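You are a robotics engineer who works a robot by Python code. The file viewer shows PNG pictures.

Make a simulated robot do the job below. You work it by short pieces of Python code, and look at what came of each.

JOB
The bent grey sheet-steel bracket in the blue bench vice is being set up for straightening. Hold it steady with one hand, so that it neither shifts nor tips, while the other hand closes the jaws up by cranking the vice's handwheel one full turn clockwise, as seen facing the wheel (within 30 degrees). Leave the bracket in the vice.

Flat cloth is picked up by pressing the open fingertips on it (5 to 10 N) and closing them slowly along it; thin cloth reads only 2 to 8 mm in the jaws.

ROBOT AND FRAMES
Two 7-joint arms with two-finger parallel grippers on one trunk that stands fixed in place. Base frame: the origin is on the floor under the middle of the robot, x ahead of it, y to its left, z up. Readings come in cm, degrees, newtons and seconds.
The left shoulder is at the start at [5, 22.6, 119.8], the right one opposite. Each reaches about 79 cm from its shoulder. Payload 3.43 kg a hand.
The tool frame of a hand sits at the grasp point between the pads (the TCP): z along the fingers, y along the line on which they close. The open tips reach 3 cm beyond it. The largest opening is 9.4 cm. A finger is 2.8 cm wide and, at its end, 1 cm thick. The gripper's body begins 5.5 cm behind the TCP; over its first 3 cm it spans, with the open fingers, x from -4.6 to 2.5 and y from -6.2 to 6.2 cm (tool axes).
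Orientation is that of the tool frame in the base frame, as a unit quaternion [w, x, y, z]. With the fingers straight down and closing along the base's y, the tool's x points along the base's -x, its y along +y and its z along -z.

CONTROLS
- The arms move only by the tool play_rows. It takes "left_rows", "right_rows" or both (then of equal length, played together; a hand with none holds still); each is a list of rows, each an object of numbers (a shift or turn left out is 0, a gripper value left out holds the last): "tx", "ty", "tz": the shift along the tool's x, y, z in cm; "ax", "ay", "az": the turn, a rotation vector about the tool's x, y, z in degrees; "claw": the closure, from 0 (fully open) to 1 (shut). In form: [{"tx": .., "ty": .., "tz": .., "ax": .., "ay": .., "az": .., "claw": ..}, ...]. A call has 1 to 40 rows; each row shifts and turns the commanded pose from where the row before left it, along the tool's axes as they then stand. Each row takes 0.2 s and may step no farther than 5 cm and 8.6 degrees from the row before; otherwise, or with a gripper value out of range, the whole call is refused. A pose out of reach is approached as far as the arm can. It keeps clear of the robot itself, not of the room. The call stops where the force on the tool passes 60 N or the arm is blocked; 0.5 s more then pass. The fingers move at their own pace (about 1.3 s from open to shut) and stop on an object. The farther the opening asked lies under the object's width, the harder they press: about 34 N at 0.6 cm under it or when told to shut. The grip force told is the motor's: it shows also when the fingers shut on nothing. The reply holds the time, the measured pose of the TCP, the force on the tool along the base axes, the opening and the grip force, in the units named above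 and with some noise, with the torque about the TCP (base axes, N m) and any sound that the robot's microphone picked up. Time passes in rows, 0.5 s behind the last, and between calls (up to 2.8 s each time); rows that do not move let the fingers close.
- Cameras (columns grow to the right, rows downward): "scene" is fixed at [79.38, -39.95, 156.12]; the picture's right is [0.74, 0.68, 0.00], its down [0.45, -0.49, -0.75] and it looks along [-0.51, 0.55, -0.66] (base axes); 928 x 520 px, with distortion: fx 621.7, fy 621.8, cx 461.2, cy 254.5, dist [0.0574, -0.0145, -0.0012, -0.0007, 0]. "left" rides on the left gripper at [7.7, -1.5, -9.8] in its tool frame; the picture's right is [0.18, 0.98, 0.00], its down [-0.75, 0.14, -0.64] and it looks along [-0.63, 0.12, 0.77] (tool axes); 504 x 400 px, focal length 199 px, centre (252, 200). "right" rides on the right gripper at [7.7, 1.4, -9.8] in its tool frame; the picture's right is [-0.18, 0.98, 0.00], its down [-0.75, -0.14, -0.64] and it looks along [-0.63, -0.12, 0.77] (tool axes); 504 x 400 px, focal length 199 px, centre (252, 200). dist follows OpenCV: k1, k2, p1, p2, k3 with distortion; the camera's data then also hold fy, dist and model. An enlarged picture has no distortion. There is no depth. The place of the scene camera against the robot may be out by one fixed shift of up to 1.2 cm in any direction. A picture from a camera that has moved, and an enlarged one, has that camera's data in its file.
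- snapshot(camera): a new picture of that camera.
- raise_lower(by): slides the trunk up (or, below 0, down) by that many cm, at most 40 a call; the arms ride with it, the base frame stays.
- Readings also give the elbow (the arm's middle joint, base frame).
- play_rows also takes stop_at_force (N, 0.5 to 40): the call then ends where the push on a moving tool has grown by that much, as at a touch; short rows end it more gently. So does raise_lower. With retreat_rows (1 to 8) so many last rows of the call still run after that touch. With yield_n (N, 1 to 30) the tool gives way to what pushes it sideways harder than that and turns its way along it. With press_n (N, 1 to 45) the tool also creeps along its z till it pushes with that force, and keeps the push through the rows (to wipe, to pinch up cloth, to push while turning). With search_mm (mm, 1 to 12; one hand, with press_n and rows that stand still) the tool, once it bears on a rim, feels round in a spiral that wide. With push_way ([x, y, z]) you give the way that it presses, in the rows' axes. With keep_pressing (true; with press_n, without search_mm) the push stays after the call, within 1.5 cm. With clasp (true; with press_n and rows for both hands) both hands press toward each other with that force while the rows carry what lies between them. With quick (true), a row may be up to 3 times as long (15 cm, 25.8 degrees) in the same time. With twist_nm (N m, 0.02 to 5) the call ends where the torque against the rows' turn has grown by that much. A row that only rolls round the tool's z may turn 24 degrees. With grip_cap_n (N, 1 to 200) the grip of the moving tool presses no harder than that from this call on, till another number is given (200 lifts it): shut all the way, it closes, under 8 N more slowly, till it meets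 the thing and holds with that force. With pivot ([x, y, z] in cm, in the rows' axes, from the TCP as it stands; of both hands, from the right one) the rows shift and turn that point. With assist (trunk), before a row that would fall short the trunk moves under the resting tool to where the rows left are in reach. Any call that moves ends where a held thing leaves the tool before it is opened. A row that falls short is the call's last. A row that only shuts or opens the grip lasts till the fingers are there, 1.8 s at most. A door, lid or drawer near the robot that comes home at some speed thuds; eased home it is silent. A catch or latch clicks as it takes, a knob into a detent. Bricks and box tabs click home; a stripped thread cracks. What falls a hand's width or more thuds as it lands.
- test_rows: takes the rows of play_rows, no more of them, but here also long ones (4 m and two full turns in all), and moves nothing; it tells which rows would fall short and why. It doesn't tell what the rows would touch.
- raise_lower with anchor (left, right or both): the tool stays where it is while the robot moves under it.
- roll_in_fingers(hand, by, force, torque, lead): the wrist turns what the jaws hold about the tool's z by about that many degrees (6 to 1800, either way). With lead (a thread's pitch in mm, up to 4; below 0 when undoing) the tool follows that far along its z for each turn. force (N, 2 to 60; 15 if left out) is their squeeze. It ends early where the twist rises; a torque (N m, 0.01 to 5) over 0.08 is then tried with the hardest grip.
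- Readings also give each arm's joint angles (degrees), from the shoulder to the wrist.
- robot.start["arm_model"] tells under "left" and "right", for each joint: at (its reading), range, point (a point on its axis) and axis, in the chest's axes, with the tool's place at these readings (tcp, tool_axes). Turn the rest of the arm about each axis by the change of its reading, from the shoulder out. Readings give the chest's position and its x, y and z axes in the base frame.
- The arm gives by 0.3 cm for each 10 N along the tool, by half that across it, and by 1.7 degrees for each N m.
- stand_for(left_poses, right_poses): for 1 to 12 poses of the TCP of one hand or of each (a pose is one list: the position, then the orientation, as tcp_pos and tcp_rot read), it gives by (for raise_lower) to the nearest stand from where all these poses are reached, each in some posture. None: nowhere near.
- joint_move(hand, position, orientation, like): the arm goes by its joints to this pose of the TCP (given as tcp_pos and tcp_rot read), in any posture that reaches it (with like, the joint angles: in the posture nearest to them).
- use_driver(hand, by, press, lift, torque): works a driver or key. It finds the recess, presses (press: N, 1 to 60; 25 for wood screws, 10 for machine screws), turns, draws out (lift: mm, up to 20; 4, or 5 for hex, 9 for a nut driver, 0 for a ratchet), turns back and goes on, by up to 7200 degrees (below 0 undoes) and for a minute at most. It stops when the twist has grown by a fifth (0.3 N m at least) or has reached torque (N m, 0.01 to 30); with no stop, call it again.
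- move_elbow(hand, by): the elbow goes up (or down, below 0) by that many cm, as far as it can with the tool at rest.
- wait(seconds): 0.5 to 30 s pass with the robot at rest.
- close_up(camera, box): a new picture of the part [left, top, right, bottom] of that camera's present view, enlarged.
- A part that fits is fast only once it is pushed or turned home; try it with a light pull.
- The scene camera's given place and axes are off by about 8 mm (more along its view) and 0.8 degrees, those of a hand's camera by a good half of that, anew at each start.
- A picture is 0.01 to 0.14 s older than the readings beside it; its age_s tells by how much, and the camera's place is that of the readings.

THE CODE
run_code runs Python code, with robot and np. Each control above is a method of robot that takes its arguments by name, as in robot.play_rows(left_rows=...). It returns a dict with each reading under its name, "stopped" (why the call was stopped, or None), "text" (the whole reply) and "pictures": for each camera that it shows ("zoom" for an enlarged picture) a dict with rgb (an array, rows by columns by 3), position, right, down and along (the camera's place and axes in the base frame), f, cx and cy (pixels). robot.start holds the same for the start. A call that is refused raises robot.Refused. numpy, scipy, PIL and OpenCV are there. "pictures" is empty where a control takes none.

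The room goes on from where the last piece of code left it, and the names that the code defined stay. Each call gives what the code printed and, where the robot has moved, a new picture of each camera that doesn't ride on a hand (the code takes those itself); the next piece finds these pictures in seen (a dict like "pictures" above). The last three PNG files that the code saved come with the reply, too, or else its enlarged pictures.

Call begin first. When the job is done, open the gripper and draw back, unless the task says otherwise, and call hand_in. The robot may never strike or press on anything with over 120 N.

Request:
begin()

```text
The code runs in /workdir/runs/start0.
time: 0.0
left_tcp_pos: [36.81, 18.06, 120.33]
left_tcp_rot: [0.0, 0.001, 1.0, -0.001]
left_contact_force: [-0.2, -0.6, 0.3]
left_wrist_torque: [0.0, 0.0, 0.01]
left_gripper_width: 9.4
left_gripper_force: 0.1
left_joint angles: [111.5, 46.1, -77.6, 109.9, 114.9, -110.0, 69.9]
left_elbow: [25.69, 42.98, 128.27]
right_tcp_pos: [26.01, -11.3, 128.16]
right_tcp_rot: [0.0, 0.0, 1.0, 0.001]
right_contact_force: [-0.4, -0.2, -0.4]
right_wrist_torque: [-0.03, 0.05, -0.01]
right_gripper_width: 9.4
right_gripper_force: 0.0
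right_joint angles: [119.2, 32.5, -62.8, 113.0, -46.3, 114.8, -83.0]
right_elbow: [27.82, -37.3, 133.48]
trunk travel left (down, up): [-22.5, 4.2]
chest position: [0.06, 0.04, 119.73]
chest axes: [[1.0, 0.0, 0.0], [0.0, 1.0, 0.0], [0.0, 0.0, 1.0]]
at 0 s; pictures: scene
```

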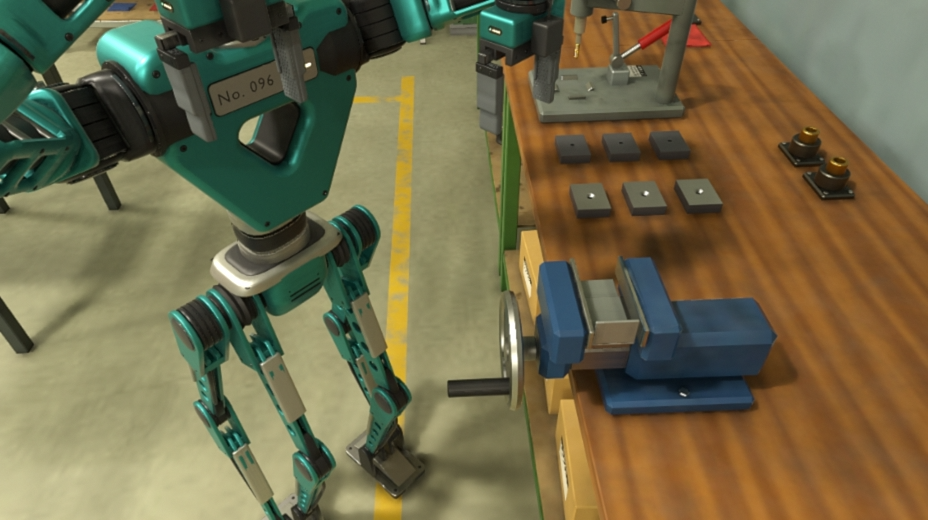

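```python
from PIL import Image
import json
def save(p,name):
    Image.fromarray(np.asarray(p['rgb']).astype('uint8')).save(name)
print(robot.start.keys())
print(robot.start['arm_model'])
r=robot.close_up(camera='scene',box=[430,220,790,440]); z0=r['pictures']['zoom']; save(z0,'z0.png')
print({k:v for k,v in z0.items() if k!='rgb'}, z0['rgb'].shape)
L0=robot.snapshot(camera='left')['pictures']['left']; save(L0,'l.png')
R0=robot.snapshot(camera='right')['pictures']['right']; save(R0,'r.png')
print({k:v for k,v in L0.items() if k!='rgb'})
print({k:v for k,v in R0.items() if k!='rgb'})
S0=robot.start['pictures']['scene']
print({k:v for k,v in S0.items() if k!='rgb'})
```

```text
dict_keys(['stopped', 'text', 'time', 'left_tcp_pos', 'left_tcp_rot', 'left_contact_force', 'left_wrist_torque', 'left_gripper_width', 'left_gripper_force', 'left_joint angles', 'left_elbow', 'right_tcp_pos', 'right_tcp_rot', 'right_contact_force', 'right_wrist_torque', 'right_gripper_width', 'right_gripper_force', 'right_joint angles', 'right_elbow', 'trunk travel left (down, up)', 'chest position', 'chest axes', 'pictures', 'arm_model'])
{'left': {'at': [111.49, 46.09, -77.6, 109.92, 114.94, -110.04, 69.94], 'range': [[-66.0, 170.0], [-23.0, 147.0], [-147.0, 147.0], [2.0, 144.0], [-164.0, 164.0], [-115.0, 115.0], [-172.0, 172.0]], 'point': [[5.0, 16.12, 0.0], [5.0, 22.56, 0.0], [10.88, 29.13, 2.32], [25.76, 43.09, 8.63], [30.39, 35.69, 12.66], [36.82, 18.05, 19.53], [36.82, 18.04, 14.03]], 'axis': [[0.0, -1.0, 0.0], [-0.3663, 0.0, 0.9305], [-0.6453, -0.7204, -0.254], [0.5017, -0.149, -0.8521], [-0.3218, 0.8822, -0.3437], [-0.9396, -0.3422, 0.0013], [0.0009, 0.0015, 1.0]], 'slides': [False, False, False, False, False, False, False], 'tcp': [36.81, 18.02, 0.53], 'tool_axes': [[-1.0, 0.0009, 0.0009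], [0.0009, 1.0, -0.0015], [-0.0009, -0.0015, -1.0]]}, 'right': {'at': [119.22, 32.47, -62.8, 113.05, -46.35, 114.84, -83.02], 'range': [[-66.0, 170.0], [-23.0, 147.0], [-147.0, 147.0], [2.0, 144.0], [-164.0, 164.0], [-115.0, 115.0], [-172.0, 172.0]], 'point': [[5.0, -16.12, 0.0], [5.0, -22.56, 0.0], [11.71, -27.45, 3.75], [27.76, -37.37, 13.77], [28.23, -29.3, 18.98], [26.03, -11.29, 27.38], [26.03, -11.29, 21.88]], 'axis': [[0.0, -1.0, 0.0], [0.4881, 0.0, -0.8728], [0.7364, -0.5368, 0.4118], [-0.6483, -0.3857, 0.6565], [-0.1102, 0.9007, 0.4203], [-0.9926, -0.1214, 0.0], [0.0, 0.0002, -1.0]], 'slides': [False, False, False, False, False, False, False], 'tcp': [26.03, -11.29, 8.38], 'tool_axes': [[-1.0, 0.0, 0.0], [0.0, 1.0, 0.0002], [0.0, 0.0002, -1.0]]}}
{'position': array([ 79.38, -39.95, 156.12]), 'right': array([0.7367, 0.6763, 0.    ]), 'down': array([ 0.4456, -0.4854, -0.7522]), 'along': array([-0.5087,  0.5541, -0.659 ]), 'f': 1470.2, 'cx': 117.3, 'cy': 81.5, 'age_s': 0.101} (518, 928, 3)
{'position': array([ 29.08,  16.58, 129.95]), 'right': array([-0.1827,  0.9832, -0.0015]), 'down': array([0.7543, 0.1411, 0.6412]), 'along': array([ 0.6307,  0.1159, -0.7673]), 'f': 199.4, 'cx': 252.0, 'cy': 200.0, 'age_s': 0.046}
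{'position': array([ 18.22,  -9.79, 137.95]), 'right': array([1.843e-01, 9.829e-01, 4.000e-04]), 'down': array([ 0.753 , -0.1415,  0.6427]), 'along': array([ 0.6317, -0.1182, -0.7661]), 'f': 199.4, 'cx': 252.0, 'cy': 200.0, 'age_s': 0.04}
{'position': array([ 79.38, -39.95, 156.12]), 'right': array([0.7367, 0.6763, 0.    ]), 'down': array([ 0.4456, -0.4854, -0.7522]), 'along': array([-0.5087,  0.5541, -0.659 ]), 'f': 621.7, 'cx': 461.2, 'cy': 254.5, 'fy': 621.8, 'dist': array([ 0.0574, -0.0145, -0.0012, -0.0007,  0.    ]), 'model': 'radial', 'age_s': 0.101}
at 0 s; pictures: z0.png, l.png, r.png
```

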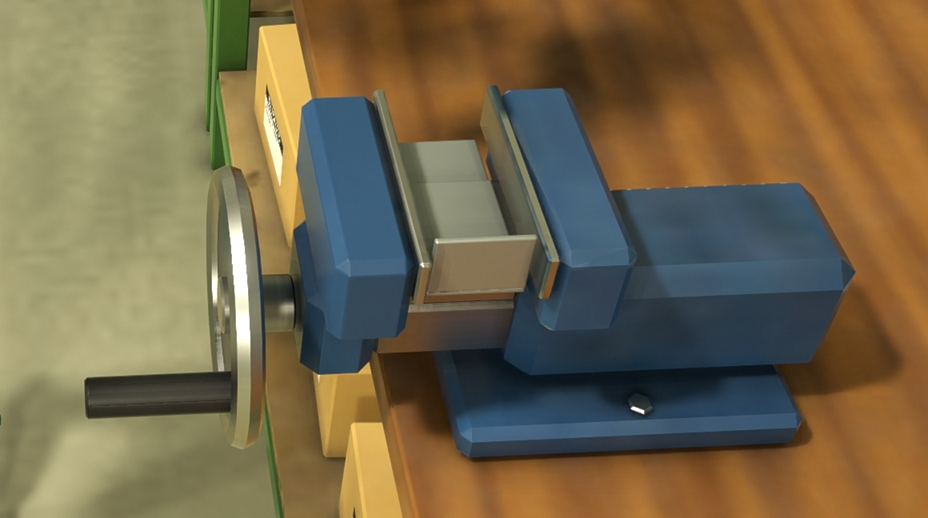

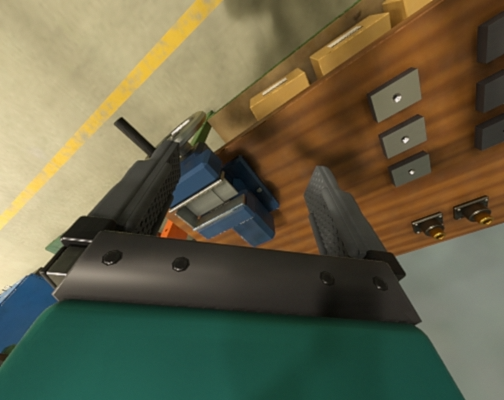

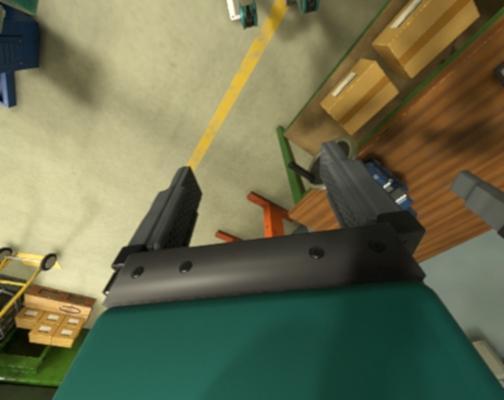

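```python
zl=robot.close_up(camera='left',box=[100,90,300,250])['pictures']['zoom']; save(zl,'zl.png')
zb=robot.close_up(camera='scene',box=[540,250,690,370])['pictures']['zoom']; save(zb,'zb.png')
zw=robot.close_up(camera='scene',box=[420,280,580,420])['pictures']['zoom']; save(zw,'zw.png')
for z in (zl,zb,zw): print({k:v for k,v in z.items() if k!='rgb'}, z['rgb'].shape)
```

```text
{'position': array([ 29.08,  16.58, 129.95]), 'right': array([-0.1827,  0.9832, -0.0015]), 'down': array([0.7543, 0.1411, 0.6412]), 'along': array([ 0.6307,  0.1159, -0.7673]), 'f': 498.4, 'cx': 382.0, 'cy': 275.0, 'age_s': 0.046} (400, 504, 3)
{'position': array([ 79.38, -39.95, 156.12]), 'right': array([0.7367, 0.6763, 0.    ]), 'down': array([ 0.4456, -0.4854, -0.7522]), 'along': array([-0.5087,  0.5541, -0.659 ]), 'f': 2691.7, 'cx': -198.3, 'cy': 19.3, 'age_s': 0.101} (518, 928, 3)
{'position': array([ 79.38, -39.95, 156.12]), 'right': array([0.7367, 0.6763, 0.    ]), 'down': array([ 0.4456, -0.4854, -0.7522]), 'along': array([-0.5087,  0.5541, -0.659 ]), 'f': 2311.4, 'cx': 320.0, 'cy': -94.9, 'age_s': 0.101} (518, 928, 3)
at 0 s; pictures: zl.png, zb.png, zw.png
```

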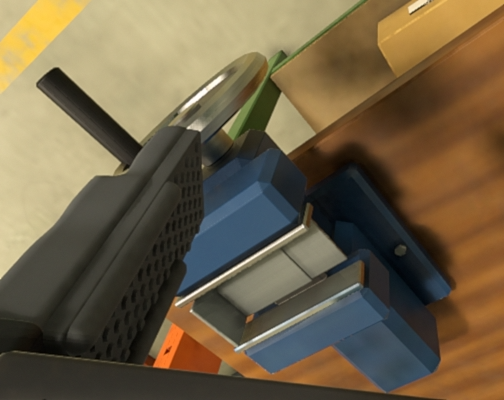

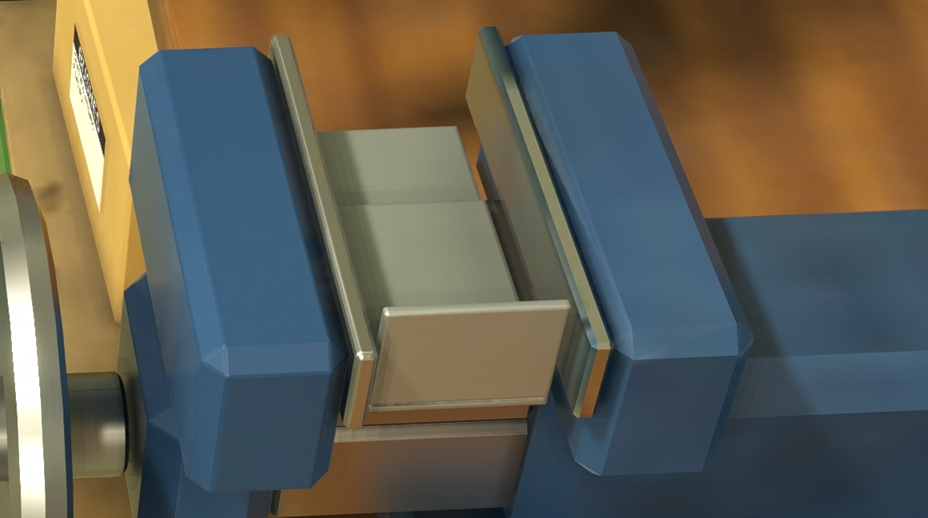

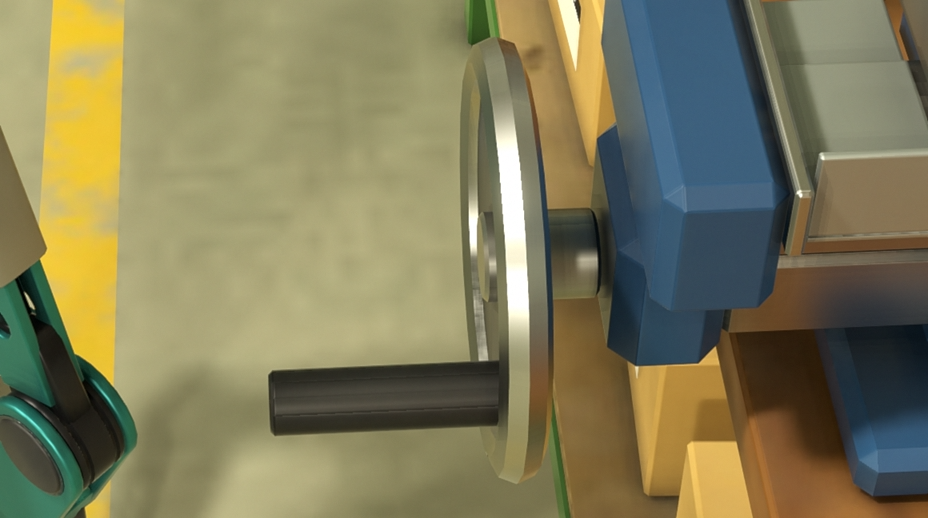

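```python
np.set_printoptions(precision=2,suppress=True)
from scipy.spatial.transform import Rotation as Rot
import cv2
def ray(p,uv):
    x=(uv[0]-p['cx'])/p['f']; y=(uv[1]-p['cy'])/p.get('fy',p['f'])
    if 'dist' in p:
        K=np.array([[p['f'],0,p['cx']],[0,p['fy'],p['cy']],[0,0,1]])
        x,y=cv2.undistortPoints(np.array([[uv]],float),K,np.array(p['dist']))[0,0]
    d=np.array(p['along'])+x*np.array(p['right'])+y*np.array(p['down'])
    return np.array(p['position']),d/np.linalg.norm(d)
def tri(*obs):
    A=np.zeros((3,3));b=np.zeros(3);rs=[ray(p,uv) for p,uv in obs]
    for o,d in rs:
        M=np.eye(3)-np.outer(d,d);A+=M;b+=M@o
    X=np.linalg.solve(A,b)
    return X,[round(float(np.linalg.norm(np.cross(X-o,d))),2) for o,d in rs]
def proj(p,X):
    d=np.array(X)-p['position']; z=d@p['along']
    return np.array([p['cx']+p['f']*(d@p['right'])/z,p['cy']+p['f']*(d@p['down'])/z])
def onz(p,uv,z):
    o,d=ray(p,uv); return o+d*(z-o[2])/d[2]
for n,a,b in [('j1far',(zb,(280,38)),(zl,(309,205))),('j1near',(zb,(365,355)),(zl,(178,303))),('j2far',(zb,(488,28)),(zl,(361,262))),('j2near',(zb,(602,346)),(zl,(238,349))),('htip',(zw,(272,403)),(zl,(47,78))),('brfar2',(zb,(457,127)),(zl,(346,258))),('legtop1',(zb,(385,311)),(zl,(191,312))),('legtop2',(zb,(568,303)),(zl,(236,345)))]:
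    print(n,*tri(a,b))
```

```text
j1far [ 48.09  15.26 100.99] [0.45, 0.45]
j1near [ 57.83   5.85 101.84] [0.02, 0.02]
j2far [ 52.55  19.68 100.98] [0.66, 0.66]
j2near [ 62.34  10.42 101.85] [0.01, 0.01]
htip [45.99 -5.86 91.95] [0.08, 0.08]
brfar2 [53.48 18.17 98.83] [0.02, 0.02]
legtop1 [ 57.71   6.99 102.63] [0.12, 0.12]
legtop2 [ 61.09  10.44 102.57] [0.04, 0.04]
at 0 s; pictures: none, as the robot has not moved
```

```python
def Rq(q): return Rot.from_quat([q[1],q[2],q[3],q[0]])
def qR(R):
    q=R.as_quat(); return [float(q[3]),float(q[0]),float(q[1]),float(q[2])]
last=robot.start
def pose(h): return np.array(last[h+'_tcp_pos'],float),Rq(last[h+'_tcp_rot'])
def rows_from(p,R,path):
    rows=[]
    for p2,R2 in path:
        t=R.inv().apply(p2-p); a=(R.inv()*R2).as_rotvec(degrees=True)
        rows.append(dict(tx=float(t[0]),ty=float(t[1]),tz=float(t[2]),ax=float(a[0]),ay=float(a[1]),az=float(a[2])))
        p,R=p2,R2
    return rows
def line(p,R,p2,R2,step=2.5,astep=6):
    p2=np.array(p2,float); rv=(R.inv()*R2).as_rotvec(degrees=True)
    n=int(max(1,np.ceil(np.linalg.norm(p2-p)/step),np.ceil(np.linalg.norm(rv)/astep)))
    return [(p+(p2-p)*i/n,R*Rot.from_rotvec(rv*i/n,degrees=True)) for i in range(1,n+1)]
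def show(r,hs=('left','right')):
    print('t',r['time'],'stopped',r['stopped'])
    for h in hs:
        print(h,r[h+'_tcp_pos'],r[h+'_tcp_rot'],'F',r[h+'_contact_force'],'T',r[h+'_wrist_torque'],'w',r[h+'_gripper_width'],r[h+'_gripper_force'],'J',r[h+'_joint angles'],'E',r[h+'_elbow'])
def go(h,p2,R2=None,step=2.5,astep=6,test=False,**kw):
    global last
    p,R=pose(h)
    if R2 is None: R2=R
    rows=rows_from(p,R,line(p,R,p2,R2,step,astep))
    if test:
        print(robot.test_rows(**{h+'_rows':rows})['text']); return
    last=robot.play_rows(**{h+'_rows':rows},**kw); show(last,(h,)); return last
def Rax(y,z):
    z=np.array(z,float);z/=np.linalg.norm(z);y=np.array(y,float);y-=z*(y@z);y/=np.linalg.norm(y)
    return Rot.from_matrix(np.column_stack([np.cross(y,z),y,z]))
u=np.array([.7071,.7071,0]);v=np.array([-.7071,.7071,0]);ez=np.array([0,0,1.])
RL=Rax(v,-ez)
go('left',[60,14,116],RL,test=True)
go('left',[60,14,116],RL)
L1=robot.snapshot(camera='left')['pictures']['left']; save(L1,'l.png')
```

```text
every row is in reach
t 2.5 stopped None
left [59.88, 13.92, 115.93] [-0.002, -0.385, 0.923, 0.0] F [0.2, -0.6, 0.5] T [0.05, -0.03, 0.02] w 9.4 0.0 J [107.6, 10.5, -96.5, 39.1, 103.6, -101.5, 74.2] E [33.96, 26.19, 128.54]
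at 2 s; pictures: scene, l.png
```

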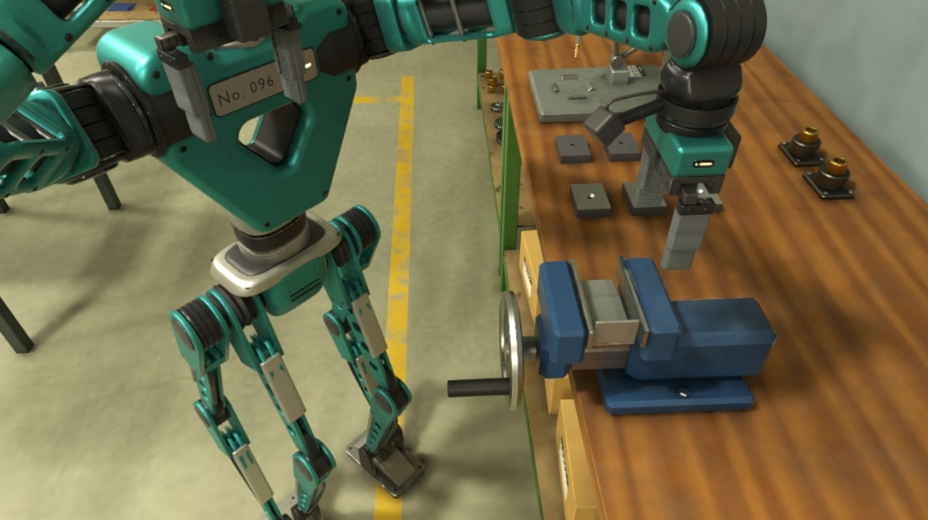

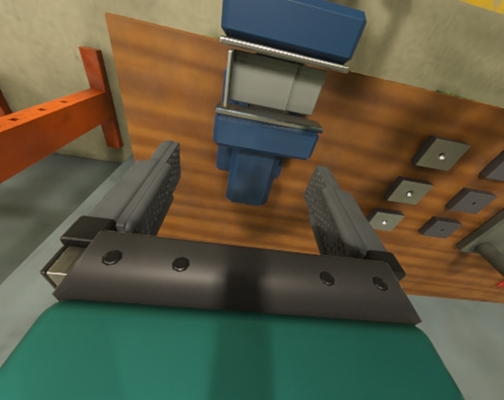

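```python
za=robot.close_up(camera='left',box=[195,10,375,153])['pictures']['zoom']; save(za,'za.png')
go('left',[49,0,114],RL)
L2=robot.snapshot(camera='left')['pictures']['left']; save(L2,'l.png')
```

```text
t 4.6 stopped None
left [49.01, 0.07, 114.12] [0.002, -0.38, 0.925, 0.001] F [0.7, -0.7, -0.5] T [0.01, 0.01, -0.01] w 9.4 0.0 J [109.3, 8.3, -93.4, 70.1, 108.0, -95.9, 106.9] E [33.65, 25.16, 129.32]
at 5 s; pictures: scene, za.png, l.png
```

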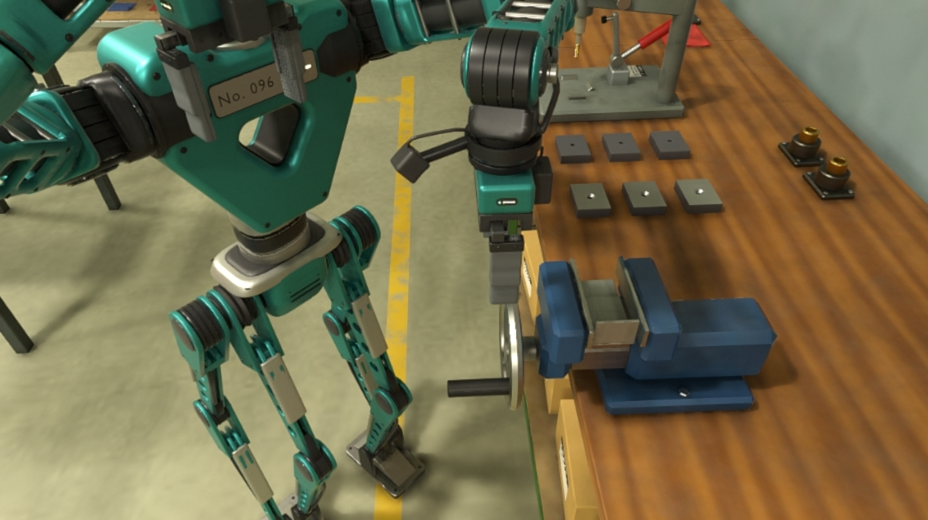

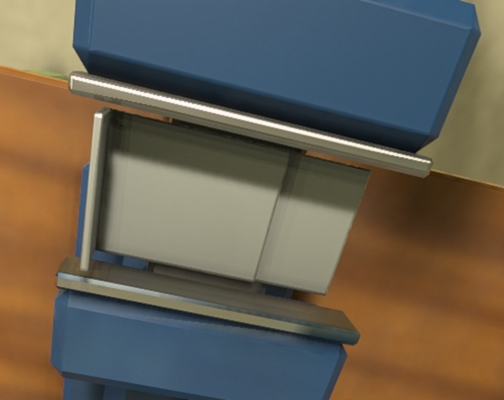

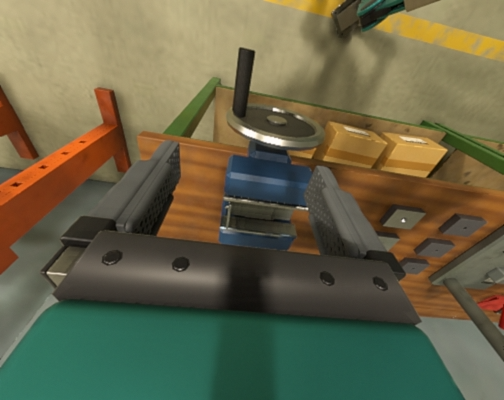

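```python
zc=robot.close_up(camera='left',box=[190,35,350,162])['pictures']['zoom']; save(zc,'zc.png')
zd=robot.close_up(camera='left',box=[205,165,315,252])['pictures']['zoom']; save(zd,'zd.png')
for z in (za,zc,zd): print({k:v for k,v in z.items() if k!='rgb'}, z['rgb'].shape)
```

```text
{'position': array([ 55.51,   7.36, 125.74]), 'right': array([-0.83,  0.56, -0.  ]), 'down': array([0.43, 0.64, 0.64]), 'along': array([ 0.36,  0.53, -0.77]), 'f': 557.6, 'cx': 159.7, 'cy': 531.5, 'age_s': 0.04} (400, 504, 3)
{'position': array([ 44.6 ,  -6.43, 123.82]), 'right': array([-0.82,  0.57, -0.  ]), 'down': array([0.43, 0.63, 0.64]), 'along': array([ 0.37,  0.53, -0.76]), 'f': 627.9, 'cx': 195.3, 'cy': 519.7, 'age_s': 0.029} (400, 504, 3)
{'position': array([ 44.6 ,  -6.43, 123.82]), 'right': array([-0.82,  0.57, -0.  ]), 'down': array([0.43, 0.63, 0.64]), 'along': array([ 0.37,  0.53, -0.76]), 'f': 913.4, 'cx': 215.3, 'cy': 161.1, 'age_s': 0.029} (400, 504, 3)
at 5 s; pictures: zc.png, zd.png
```

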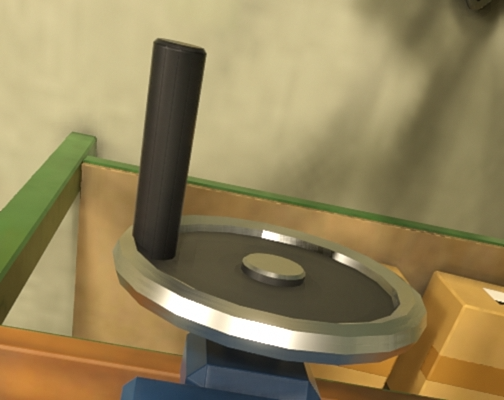

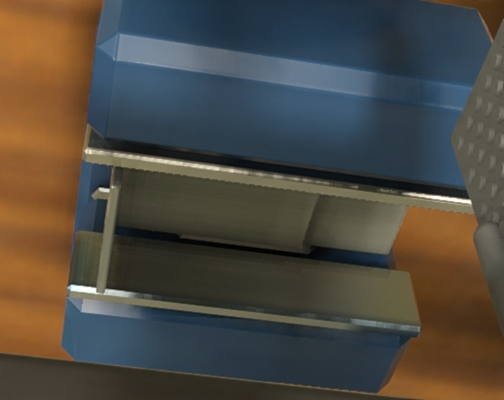

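```python
P={}
for n,obs in [
('j1near',[(zb,(365,355)),(za,(72,82)),(zd,(86,155)),(zl,(178,303))]),
('j1far',[(zb,(280,38)),(za,(430,167))]),
('j2near',[(zb,(602,346)),(za,(58,281)),(zd,(69,291)),(zl,(238,349))]),
('j2far',[(zb,(488,28)),(za,(358,338)),(zd,(419,331))]),
('legtop1',[(zb,(386,311)),(za,(99,114)),(zd,(115,168))]),
('legtop2',[(zb,(568,303)),(za,(84,269)),(zd,(101,292))]),
('brfar2',[(zb,(457,127)),(za,(326,294)),(zd,(390,254))]),
('bend2',[(zb,(484,201)),(za,(255,281)),(zd,(305,249))]),
('htip',[(zw,(272,403)),(zc,(180,46)),(zl,(47,78))]),
('hub',[(zw,(484,256)),(zc,(273,266))]),
('hbase',[(zw,(503,394)),(zc,(155,250))]),
]:
    P[n],e=tri(*obs); print(n,P[n],e, ' uv',P[n]@u,P[n]@v)
    if len(obs)>2:
        o=[x for x in obs if x[0] is not zb and x[0] is not zw]
        print('   hand only',*tri(*o))
for a,b in [('j1near','j1far'),('j2near','j2far'),('j1near','j2near'),('j1far','j2far'),('htip','hbase'),('legtop1','legtop2')]:
    d=P[b]-P[a]; print(a,b,d,np.linalg.norm(d),np.degrees(np.arctan2(d[1],d[0])))
```

```text
j1near [ 58.     5.94 101.98] [0.22, 0.15, 0.3, 0.22]  uv 45.2092289042498 -36.81280816649952
   hand only [ 58.06   5.99 101.98] [0.07, 0.23, 0.29]
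j1far [ 48.78  15.12 101.63] [0.14, 0.14]  uv 45.186054576396735 -23.80188756729347
j2near [ 62.5   10.44 102.01] [0.19, 0.13, 0.26, 0.21]  uv 51.576181201111844 -36.805406883451404
   hand only [ 62.59  10.5  101.97] [0.04, 0.22, 0.26]
j2far [ 53.43  19.26 102.3 ] [0.17, 0.11, 0.07]  uv 51.3981667233751 -24.16245733731121
   hand only [ 53.48  19.37 102.29] [0.0, 0.0]
legtop1 [ 57.73   7.08 102.33] [0.16, 0.19, 0.15]  uv 45.82220668143492 -35.81263730174558
   hand only [ 57.93   7.18 101.89] [0.02, 0.02]
legtop2 [ 61.21  10.58 102.76] [0.21, 0.09, 0.13]  uv 50.76125605545567 -35.8046189756274
   hand only [ 61.23  10.64 102.88] [0.0, 0.0]
brfar2 [53.6  18.2  99.07] [0.19, 0.07, 0.15]  uv 50.772643314476134 -25.033115842413785
   hand only [53.63 18.23 99.21] [0.05, 0.05]
bend2 [56.03 15.8  99.32] [0.24, 0.07, 0.2]  uv 50.7917224144564 -28.444400983438626
   hand only [56.03 15.81 99.55] [0.07, 0.07]
htip [46.02 -5.69 91.98] [0.25, 0.31, 0.09]  uv 28.52195717386786 -36.56427433716222
   hand only [46.   -5.49 92.36] [0.15, 0.15]
hub [47.29  4.01 92.15] [0.24, 0.24]  uv 36.27908716982218 -30.602647895925838
hbase [51.57  0.05 91.92] [0.37, 0.37]  uv 36.502405806887 -36.43248430308566
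j1near j1far [-9.22  9.18 -0.34] 13.015635297416098 135.10205194665383
j2near j2far [-9.07  8.81  0.29] 12.647630970618513 135.80667919245928
j1near j2near [4.5  4.51 0.03] 6.367111277943721 45.066603623029636
j1far j2far [4.65 4.14 0.67] 6.258442195493362 41.67810686757906
htip hbase [ 5.55  5.74 -0.06] 7.9818606203347695 45.94610300332551
legtop1 legtop2 [3.49 3.5  0.44] 4.958322316863492 45.09301705792519
at 5 s; pictures: none, as the robot has not moved
```

```python
th=np.radians(45.3)
u=np.array([np.cos(th),np.sin(th),0]);v=np.array([-np.sin(th),np.cos(th),0])
def W(a,b,z): return a*u+b*v+z*ez
def UV(p): return np.array([p@u,p@v,p[2]])
for n in P: print(n,UV(P[n]))
RL=Rax(v,-ez)
leg=UV((P['legtop1']+P['legtop2'])/2); print(leg)
go('left',W(leg[0],leg[1],110),RL)
L3=robot.snapshot(camera='left')['pictures']['left']; save(L3,'l.png')
ze=robot.close_up(camera='left',box=[150,20,350,179])['pictures']['zoom']; save(ze,'ze.png')
hub=UV(P['hub']); ht=UV(P['htip'])
for name,RR in [('camdown',Rax(v,u)),('camup',Rax(-v,u)),('camright',Rax(-ez,u)),('camleft',Rax(ez,u))]:
    print(name,RR.as_matrix()[:,0])
    poses=[list(W(31,hub[1]-6*np.cos(a),hub[2]-6*np.sin(a)))+qR(RR) for a in np.arange(0,6.28,0.785)]
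    print(robot.stand_for(right_poses=[[float(x) for x in p] for p in poses])['text'])
    go('right',W(20,ht[1],92),RR,test=True,step=4,astep=8)
```

```text
j1near [ 45.02 -37.05 101.98]
j1far [ 45.06 -24.04 101.63]
j2near [ 51.38 -37.08 102.01]
j2far [ 51.27 -24.43 102.3 ]
legtop1 [ 45.63 -36.05 102.33]
legtop2 [ 50.57 -36.07 102.76]
brfar2 [ 50.64 -25.3   99.07]
bend2 [ 50.64 -28.71  99.32]
htip [ 28.33 -36.71  91.98]
hub [ 36.12 -30.79  92.15]
hbase [ 36.31 -36.62  91.92]
[ 48.1  -36.06 102.55]
t 6.4 stopped None
left [59.64, 9.0, 109.91] [-0.001, -0.383, 0.924, 0.001] F [0.3, -0.2, 0.4] T [-0.02, 0.04, -0.01] w 9.4 0.0 J [101.9, 7.4, -96.6, 43.2, 101.8, -95.3, 80.9] E [34.58, 24.66, 125.87]
camdown [ 0.  0. -1.]
by: 0.0
right hand would fall short: row 5, 6, 7, 8, 9, 10, 11, 12, 13 (row 5: joint 4 at its end (1 is at the shoulder); short by 1.9 cm and 5.0 degrees; another posture of the arm reaches the last pose; with assist the robot looks for a place from which the rows are in reach)
camup [-0.  0.  1.]
by: 0.0
every row is in reach
camright [ 0.71 -0.7   0.  ]
by: 0.0
right hand would fall short: row 7, 8, 9, 10, 11, 12, 13, 14, 15, 16, 17, 18, 19 (row 7: joint 4 at its end (1 is at the shoulder); short by 1.1 cm and 4.0 degrees; another posture of the arm reaches the last pose; with assist the robot looks for a place from which the rows are in reach)
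camleft [-0.71  0.7   0.  ]
by: 0.0
right hand would fall short: row 6, 7, 8, 9, 10, 11, 12, 13 (row 6: joint 4 at its end (1 is at the shoulder); short by 0.7 cm and 2.0 degrees; another posture of the arm reaches the last pose; with assist the robot looks for a place from which the rows are in reach)
at 6 s; pictures: scene, l.png, ze.png
```

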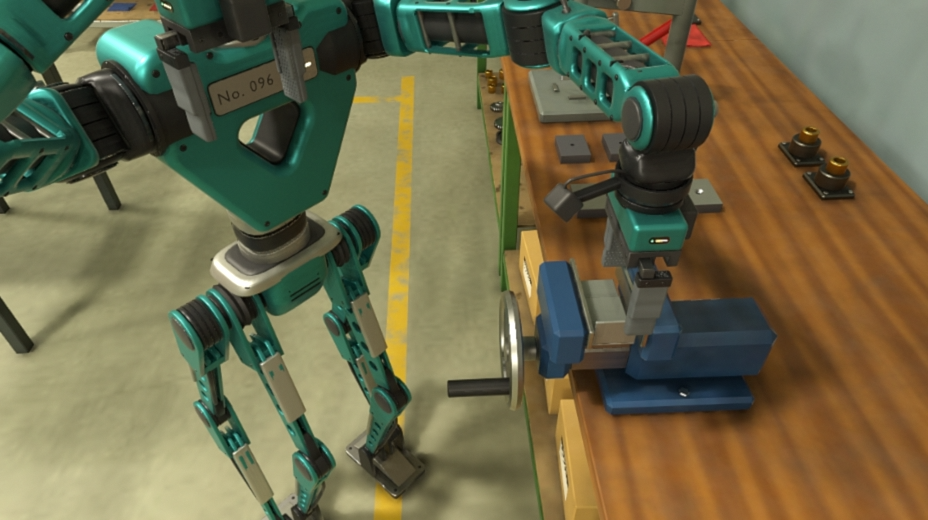

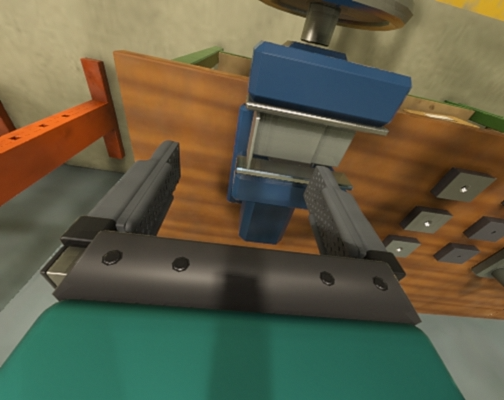

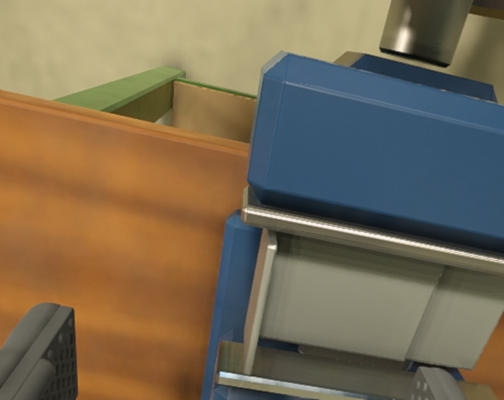

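```python
RR=Rax(-v,u)
go('right',W(20,ht[1],92),RR,step=3,astep=6)
R1=robot.snapshot(camera='right')['pictures']['right']; save(R1,'r.png')
```

```text
t 11.8 stopped None
right [40.26, -11.68, 91.9] [-0.273, 0.652, 0.274, 0.652] F [0.1, 0.4, 0.4] T [-0.03, -0.04, -0.03] w 9.4 0.0 J [-8.8, 42.1, -28.5, 115.1, -25.1, 9.8, -124.6] E [3.06, -42.2, 96.89]
at 12 s; pictures: scene, r.png
```

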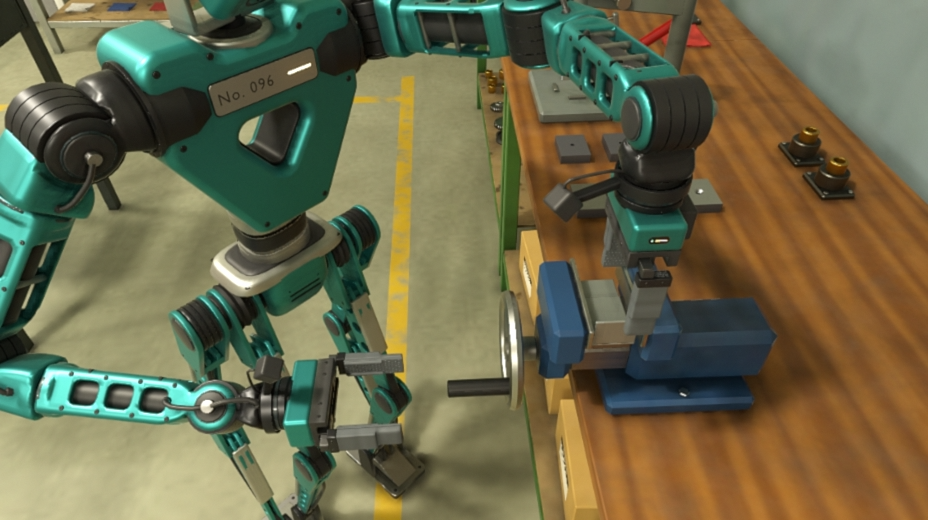

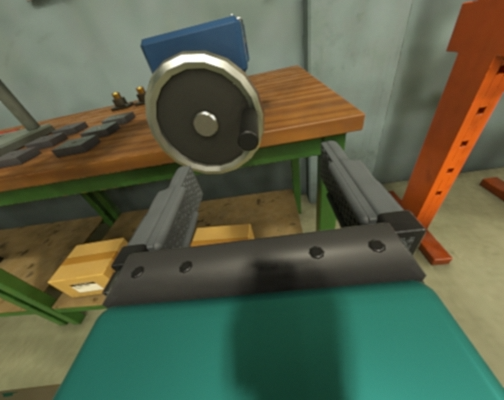

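```python
zf=robot.close_up(camera='right',box=[120,40,296,180])['pictures']['zoom']; save(zf,'zf.png')
go('right',W(22,-25,86),RR)
R2=robot.snapshot(camera='right')['pictures']['right']; save(R2,'r.png')
print(proj(R2,P['hub']),proj(R2,P['htip']),proj(zf,P['hub']),proj(zf,P['htip']))
```

```text
t 13.3 stopped None
right [33.2, -1.85, 86.05] [-0.27, 0.653, 0.27, 0.654] F [0.0, 0.2, -0.1] T [0.05, -0.02, -0.01] w 9.4 0.1 J [-19.5, 22.1, -33.9, 109.9, -31.6, 10.8, -142.7] E [-2.98, -32.8, 92.25]
[300.    41.94] [421.81  27.19] [248.94 234.57] [378.67 286.83]
at 13 s; pictures: scene, zf.png, r.png
```

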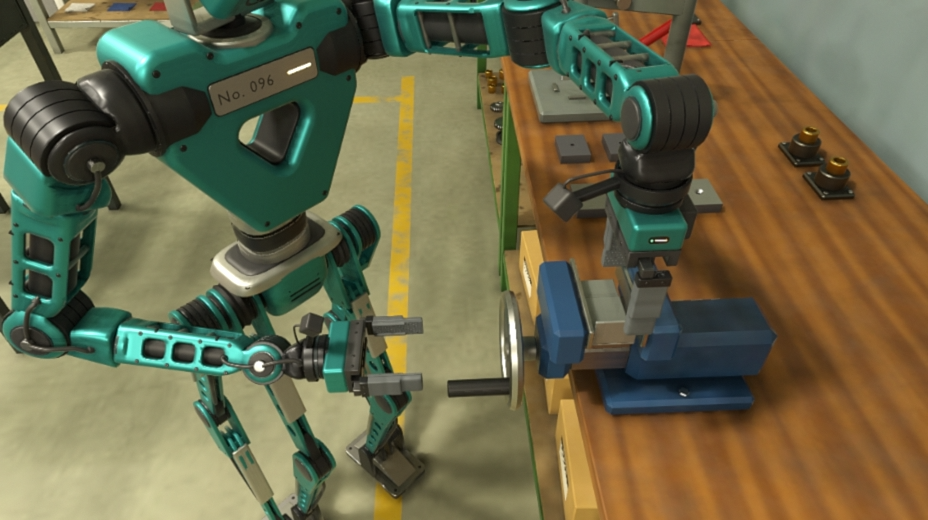

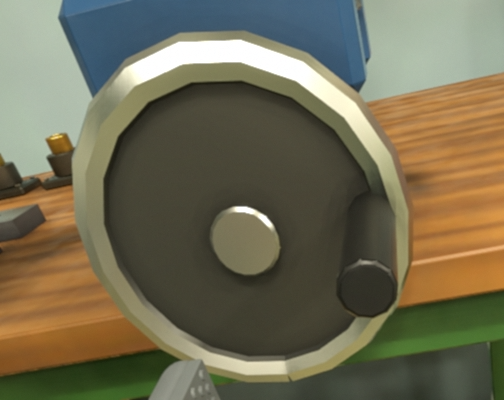

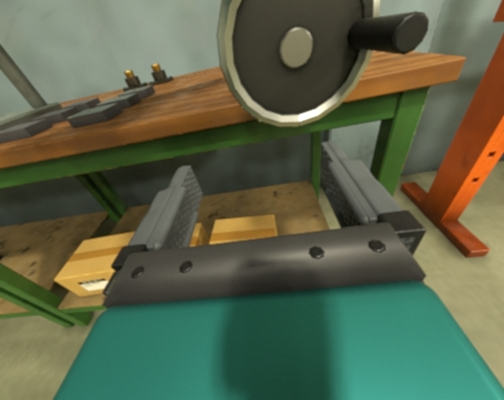

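```python
zg=robot.close_up(camera='right',box=[265,0,441,140])['pictures']['zoom']; save(zg,'zg.png')
go('right',W(22,-33,99),RR)
R3=robot.snapshot(camera='right')['pictures']['right']; save(R3,'r.png')
c=proj(R3,(P['hub']+P['htip'])/2); print(c)
zh=robot.close_up(camera='right',box=[int(c[0]-100),int(c[1]-80),int(c[0]+76),int(c[1]+60)])['pictures']['zoom']; save(zh,'zh.png')
```

```text
t 15.2 stopped None
right [39.02, -7.7, 98.92] [-0.275, 0.652, 0.276, 0.65] F [0.0, 0.1, 0.5] T [-0.01, 0.01, 0.01] w 9.4 0.0 J [1.2, 47.2, -38.8, 129.0, -19.0, -8.6, -125.3] E [7.09, -43.83, 98.52]
[268.56 186.51]
at 15 s; pictures: scene, zg.png, r.png, zh.png
```

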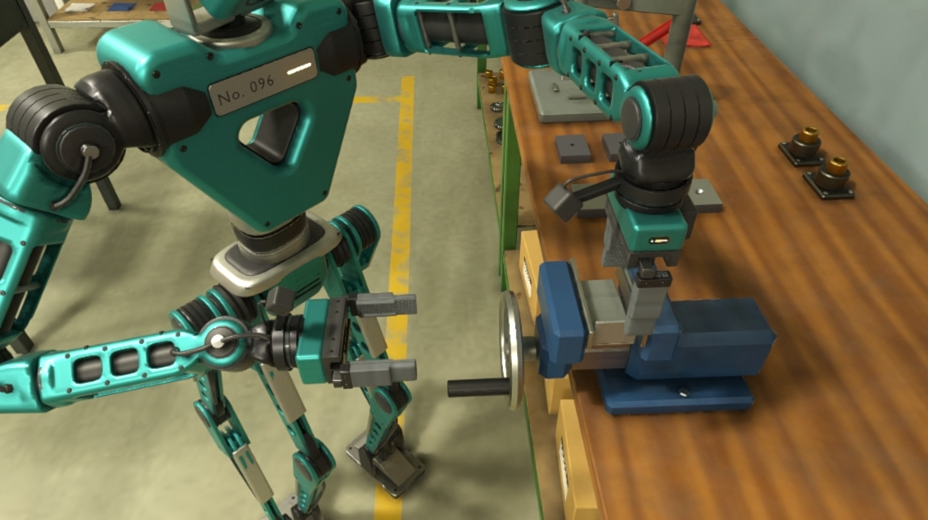

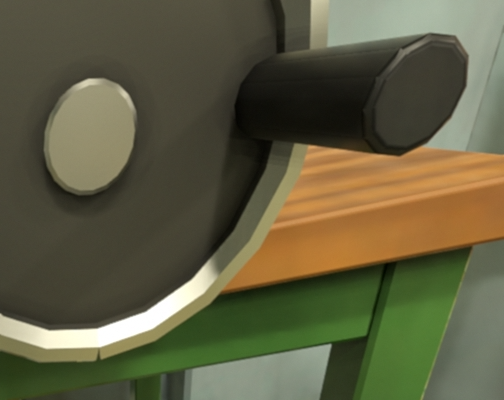

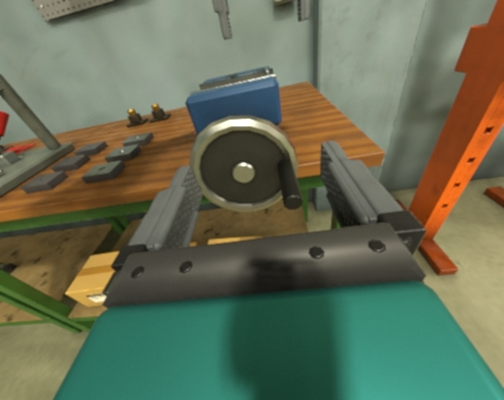

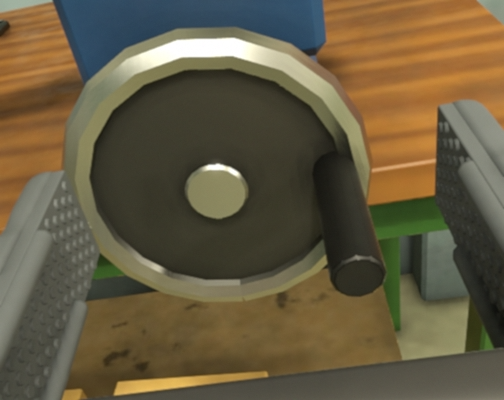

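```python
hubR,e=tri((zf,(245,242)),(zg,(90,139)),(zh,(216,193))); print(UV(hubR),e)
tipR,e=tri((zf,(366,289)),(zg,(419,96)),(zh,(358,277))); print(UV(tipR),e)
hubA,e=tri((zf,(245,242)),(zg,(90,139)),(zh,(216,193)),(zc,(273,266)),(zw,(484,256))); print(UV(hubA),e)
tipA,e=tri((zf,(366,289)),(zg,(419,96)),(zh,(358,277)),(zc,(180,46)),(zw,(272,403))); print(UV(tipA),e)
def onu(p,uv,uu):
    o,d=ray(p,uv); return o+d*(uu-o@u)/(d@u)
for p_,uv in [(zf,(371,218)),(zg,(266,100)),(zh,(335,171))]:
    print(UV(onu(p_,uv,UV(hubR)[0]+0.7)))
# handle width
print(UV(onu(zf,(337,289),UV(tipR)[0]+.2)),UV(onu(zf,(396,289),UV(tipR)[0]+.2)))
# fingertips of right in tool frame
pR,RRm=pose('right')
for uv in [(180,167),(191,169),(200,183),(322,143),(332,141)]:
    o,d=ray(R3,uv); ot=RRm.inv().apply(o-pR); dt=RRm.inv().apply(d); print(uv,ot+dt*(3-ot[2])/dt[2])
```

```text
[ 36.53 -30.41  91.74] [0.02, 0.11, 0.1]
[ 28.74 -36.29  91.81] [0.05, 0.15, 0.12]
[ 36.23 -30.51  91.82] [0.04, 0.13, 0.2, 0.28, 0.3]
[ 28.48 -36.4   91.85] [0.15, 0.14, 0.31, 0.24, 0.46]
[ 37.23 -36.24  91.52]
[ 37.23 -36.54  91.59]
[ 37.23 -36.35  91.57]
[ 28.94 -35.23  91.91] [ 28.94 -37.24  91.54]
(180, 167) [ 1.47 -5.2   3.  ]
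(191, 169) [ 1.16 -4.48  3.  ]
(200, 183) [-0.16 -4.27  3.  ]
(322, 143) [1.42 4.93 3.  ]
(332, 141) [1.44 5.58 3.  ]
at 15 s; pictures: none, as the robot has not moved
```

```python
last=robot.play_rows(left_rows=[{'claw':1.0}]+[{}]*2); show(last,('left',))
zi=robot.close_up(camera='left',box=[205,95,305,174])['pictures']['zoom']; save(zi,'zi.png')
zj=robot.close_up(camera='left',box=[205,135,305,214])['pictures']['zoom']; save(zj,'zj.png')
pLi,RLi=pose('left')
print(proj(zj,pLi+RLi.apply([1.4,0,3])),proj(zj,pLi+RLi.apply([-1.4,0,3])),proj(zj,pLi+RLi.apply([1.4,0,0])))
```

```text
t 17.1 stopped None
left [59.64, 8.99, 109.94] [0.0, -0.385, 0.923, 0.0] F [0.5, 0.4, -0.4] T [0.01, -0.01, -0.01] w 0.02 26.8 J [102.0, 7.4, -96.5, 43.3, 101.8, -95.4, 80.9] E [34.74, 24.46, 125.66]
[255.69  92.53] [221.16 253.98] [259.84 212.45]
at 17 s; pictures: scene, zi.png, zj.png
```

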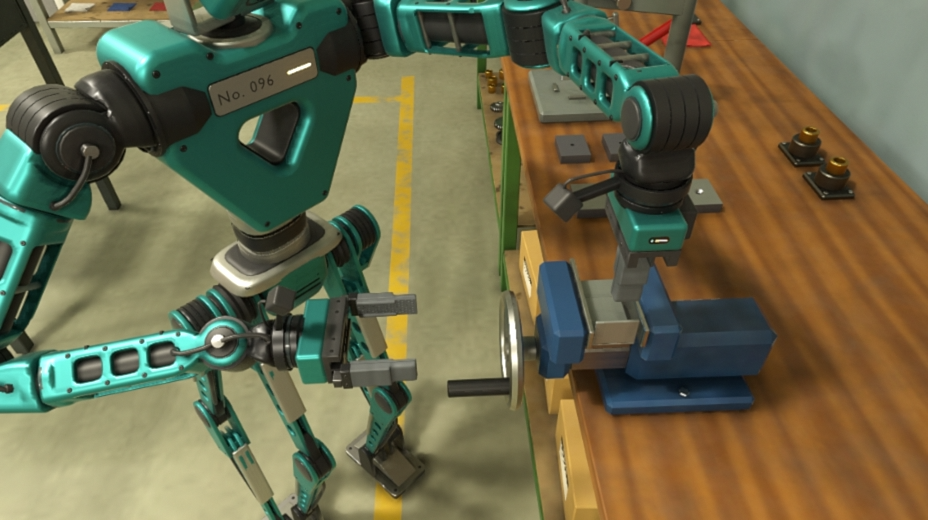

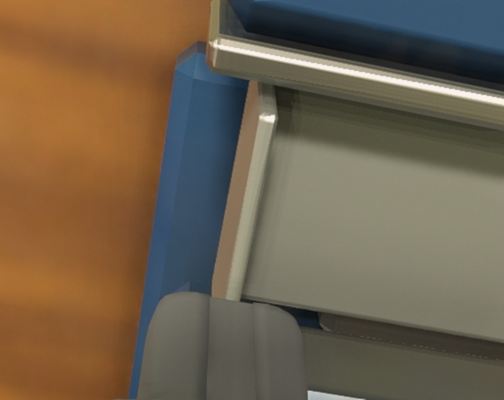

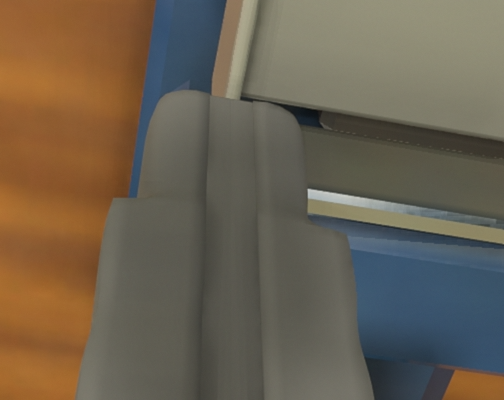

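```python
a,e=tri((za,(99,115)),(zd,(115,170)),(zi,(267,119)),(ze,(272,247))); print(UV(a),e)
b,e=tri((za,(84,269)),(zd,(101,292)),(ze,(248,371))); print(UV(b),e)
def intool(p,uv,pp,RRm,z=None,x=None):
    o,d=ray(p,uv); ot=RRm.inv().apply(o-pp); dt=RRm.inv().apply(d)
    return ot+dt*((z-ot[2])/dt[2] if z is not None else (x-ot[0])/dt[0])
print(intool(zj,(231,98),pLi,RLi,z=3),intool(zj,(232,395),pLi,RLi,x=1.4),intool(zj,(232,210),pLi,RLi,x=1.4))
last=robot.play_rows(left_rows=[{'claw':0.6}]+[{}]*2)
go('left',W(48.2,-35.7,106.6),RL,step=1)
zk=robot.close_up(camera='left',box=[180,110,320,221])['pictures']['zoom']; save(zk,'zk.png')
zs=robot.close_up(camera='scene',box=[540,250,690,370])['pictures']['zoom']; save(zs,'zs.png')
```

```text
[ 46.   -36.04 101.99] [0.14, 0.15, 0.15, 0.13]
[ 50.6  -36.04 102.88] [0.03, 0.02, 0.05]
[ 1.26 -0.32  3.  ] [ 1.4  -0.32 -3.11] [ 1.4  -0.33 -0.04]
t 19.8 stopped None
left [59.27, 9.02, 106.46] [0.0, -0.385, 0.923, 0.0] F [-0.1, 0.9, -0.4] T [-0.01, 0.02, -0.01] w 3.79 0.0 J [99.0, 9.7, -98.0, 48.5, 100.9, -91.1, 83.5] E [34.94, 25.83, 124.75]
at 20 s; pictures: scene, zk.png, zs.png
```

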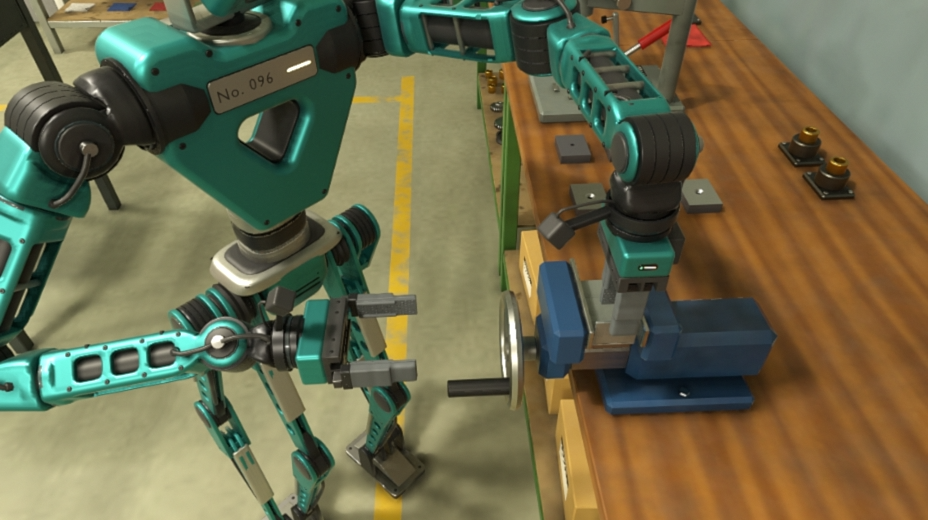

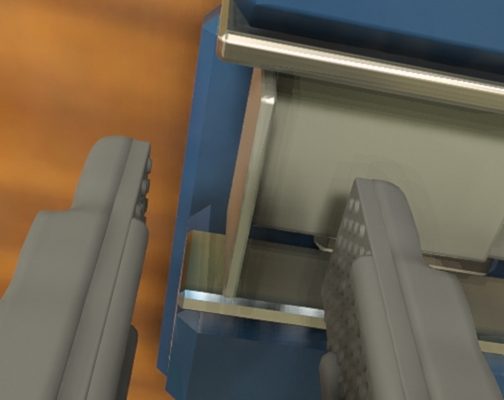

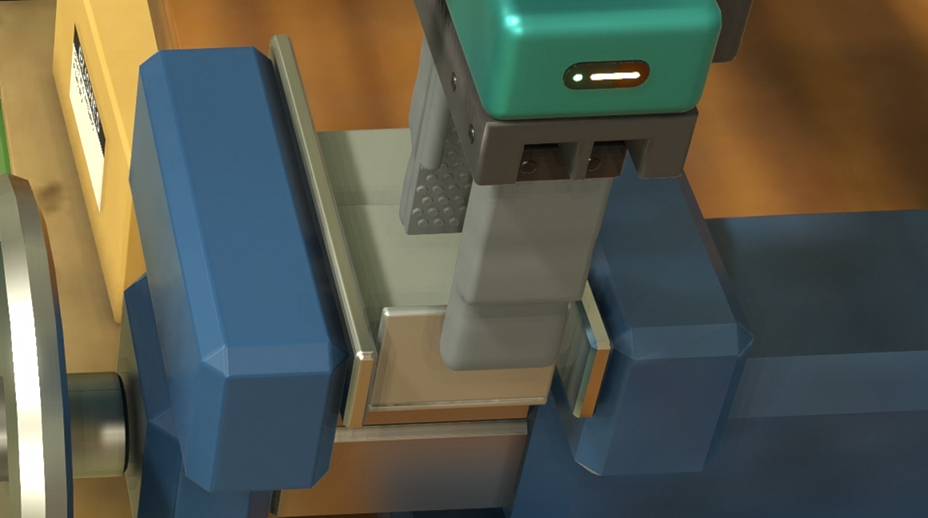

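```python
pk,Rk=pose('left'); print(UV(pk))
print('tips',intool(zk,(150,143),pk,Rk,z=3),intool(zk,(357,179),pk,Rk,z=3))
for zt in (102.3,102.6,102.9):
    print(zt,[intool(zk,uv,pk,Rk,z=pk[2]-zt) for uv in [(269,100),(230,295)]])
# scene offset from the fingertip
print('scene tip pred',proj(zs,pk+Rk.apply([1.4,-2.9,3])),proj(zs,pk+Rk.apply([-1.4,-2.9,3])),proj(zs,pk+Rk.apply([1.4,1.9,3])))
for n,obs in [('l1',[(za,(99,116)),(zi,(267,119)),(zk,(269,101)),(zl,(191,312))]),('l2',[(za,(84,269)),(zd,(101,292)),(zk,(230,295)),(zl,(236,345))]),
 ('j1',[(za,(72,82)),(zd,(86,155)),(zi,(213,48)),(zk,(221,42)),(zl,(178,303))]),('j2',[(za,(58,281)),(zd,(69,291)),(zk,(181,299)),(zl,(238,349))])]:
    X,e=tri(*obs); print(n,UV(X),e)
for uv in [(384,311),(568,303),(370,408),(545,402)]:
    o,d=ray(zb,uv); print(UV(o+d*(-36.05-o@v)/(d@v)))
```

```text
[ 48.1  -35.78 106.46]
tips [ 1.41 -2.2   3.  ] [1.39 1.86 3.  ]
102.3 [array([ 2.17, -0.04,  4.16]), array([-2.79, -0.04,  4.16])]
102.6 [array([ 2.3 , -0.07,  3.86]), array([-2.56, -0.06,  3.86])]
102.9 [array([ 2.42, -0.09,  3.56]), array([-2.33, -0.09,  3.56])]
scene tip pred [458.57 359.72] [565.28 355.85] [417.94 227.22]
l1 [ 45.78 -35.98 102.78] [0.08, 0.11, 0.12, 0.15]
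l2 [ 50.51 -35.98 102.81] [0.16, 0.15, 0.12, 0.27]
j1 [ 45.11 -37.02 102.01] [0.08, 0.21, 0.07, 0.1, 0.3]
j2 [ 51.46 -37.06 102.01] [0.07, 0.22, 0.08, 0.26]
[ 45.44 -36.05 102.52]
[ 50.44 -36.05 102.57]
[ 45.62 -36.05  98.54]
[ 50.56 -36.05  98.51]
at 20 s; pictures: none, as the robot has not moved
```

```python
go('left',W(48.2,-35.62,103.3),RL,step=0.6,stop_at_force=4)
last=robot.play_rows(left_rows=[{'claw':c} for c in (0.7,0.78,0.84,0.87)]+[{}]*3); show(last,('left',))
zm=robot.close_up(camera='left',box=[205,115,305,194])['pictures']['zoom']; save(zm,'zm.png')
zs2=robot.close_up(camera='scene',box=[540,250,690,370])['pictures']['zoom']; save(zs2,'zs.png')
print(UV(pose('left')[0]))
```

```text
t 21.6 stopped None
left [59.24, 9.28, 103.18] [-0.001, -0.383, 0.924, 0.001] F [0.1, -0.3, 0.7] T [0.03, -0.02, 0.01] w 3.79 0.0 J [95.8, 10.5, -98.4, 49.9, 99.1, -88.2, 83.9] E [35.45, 26.25, 123.31]
t 23.4 stopped None
left [59.24, 9.3, 103.18] [0.001, -0.387, 0.922, -0.003] F [0.2, 0.4, -0.3] T [-0.02, -0.02, -0.01] w 1.2 0.1 J [95.8, 10.9, -98.3, 50.5, 99.0, -87.8, 84.5] E [35.11, 26.69, 122.79]
[ 48.28 -35.57 103.18]
at 23 s; pictures: scene, zm.png, zs.png
```

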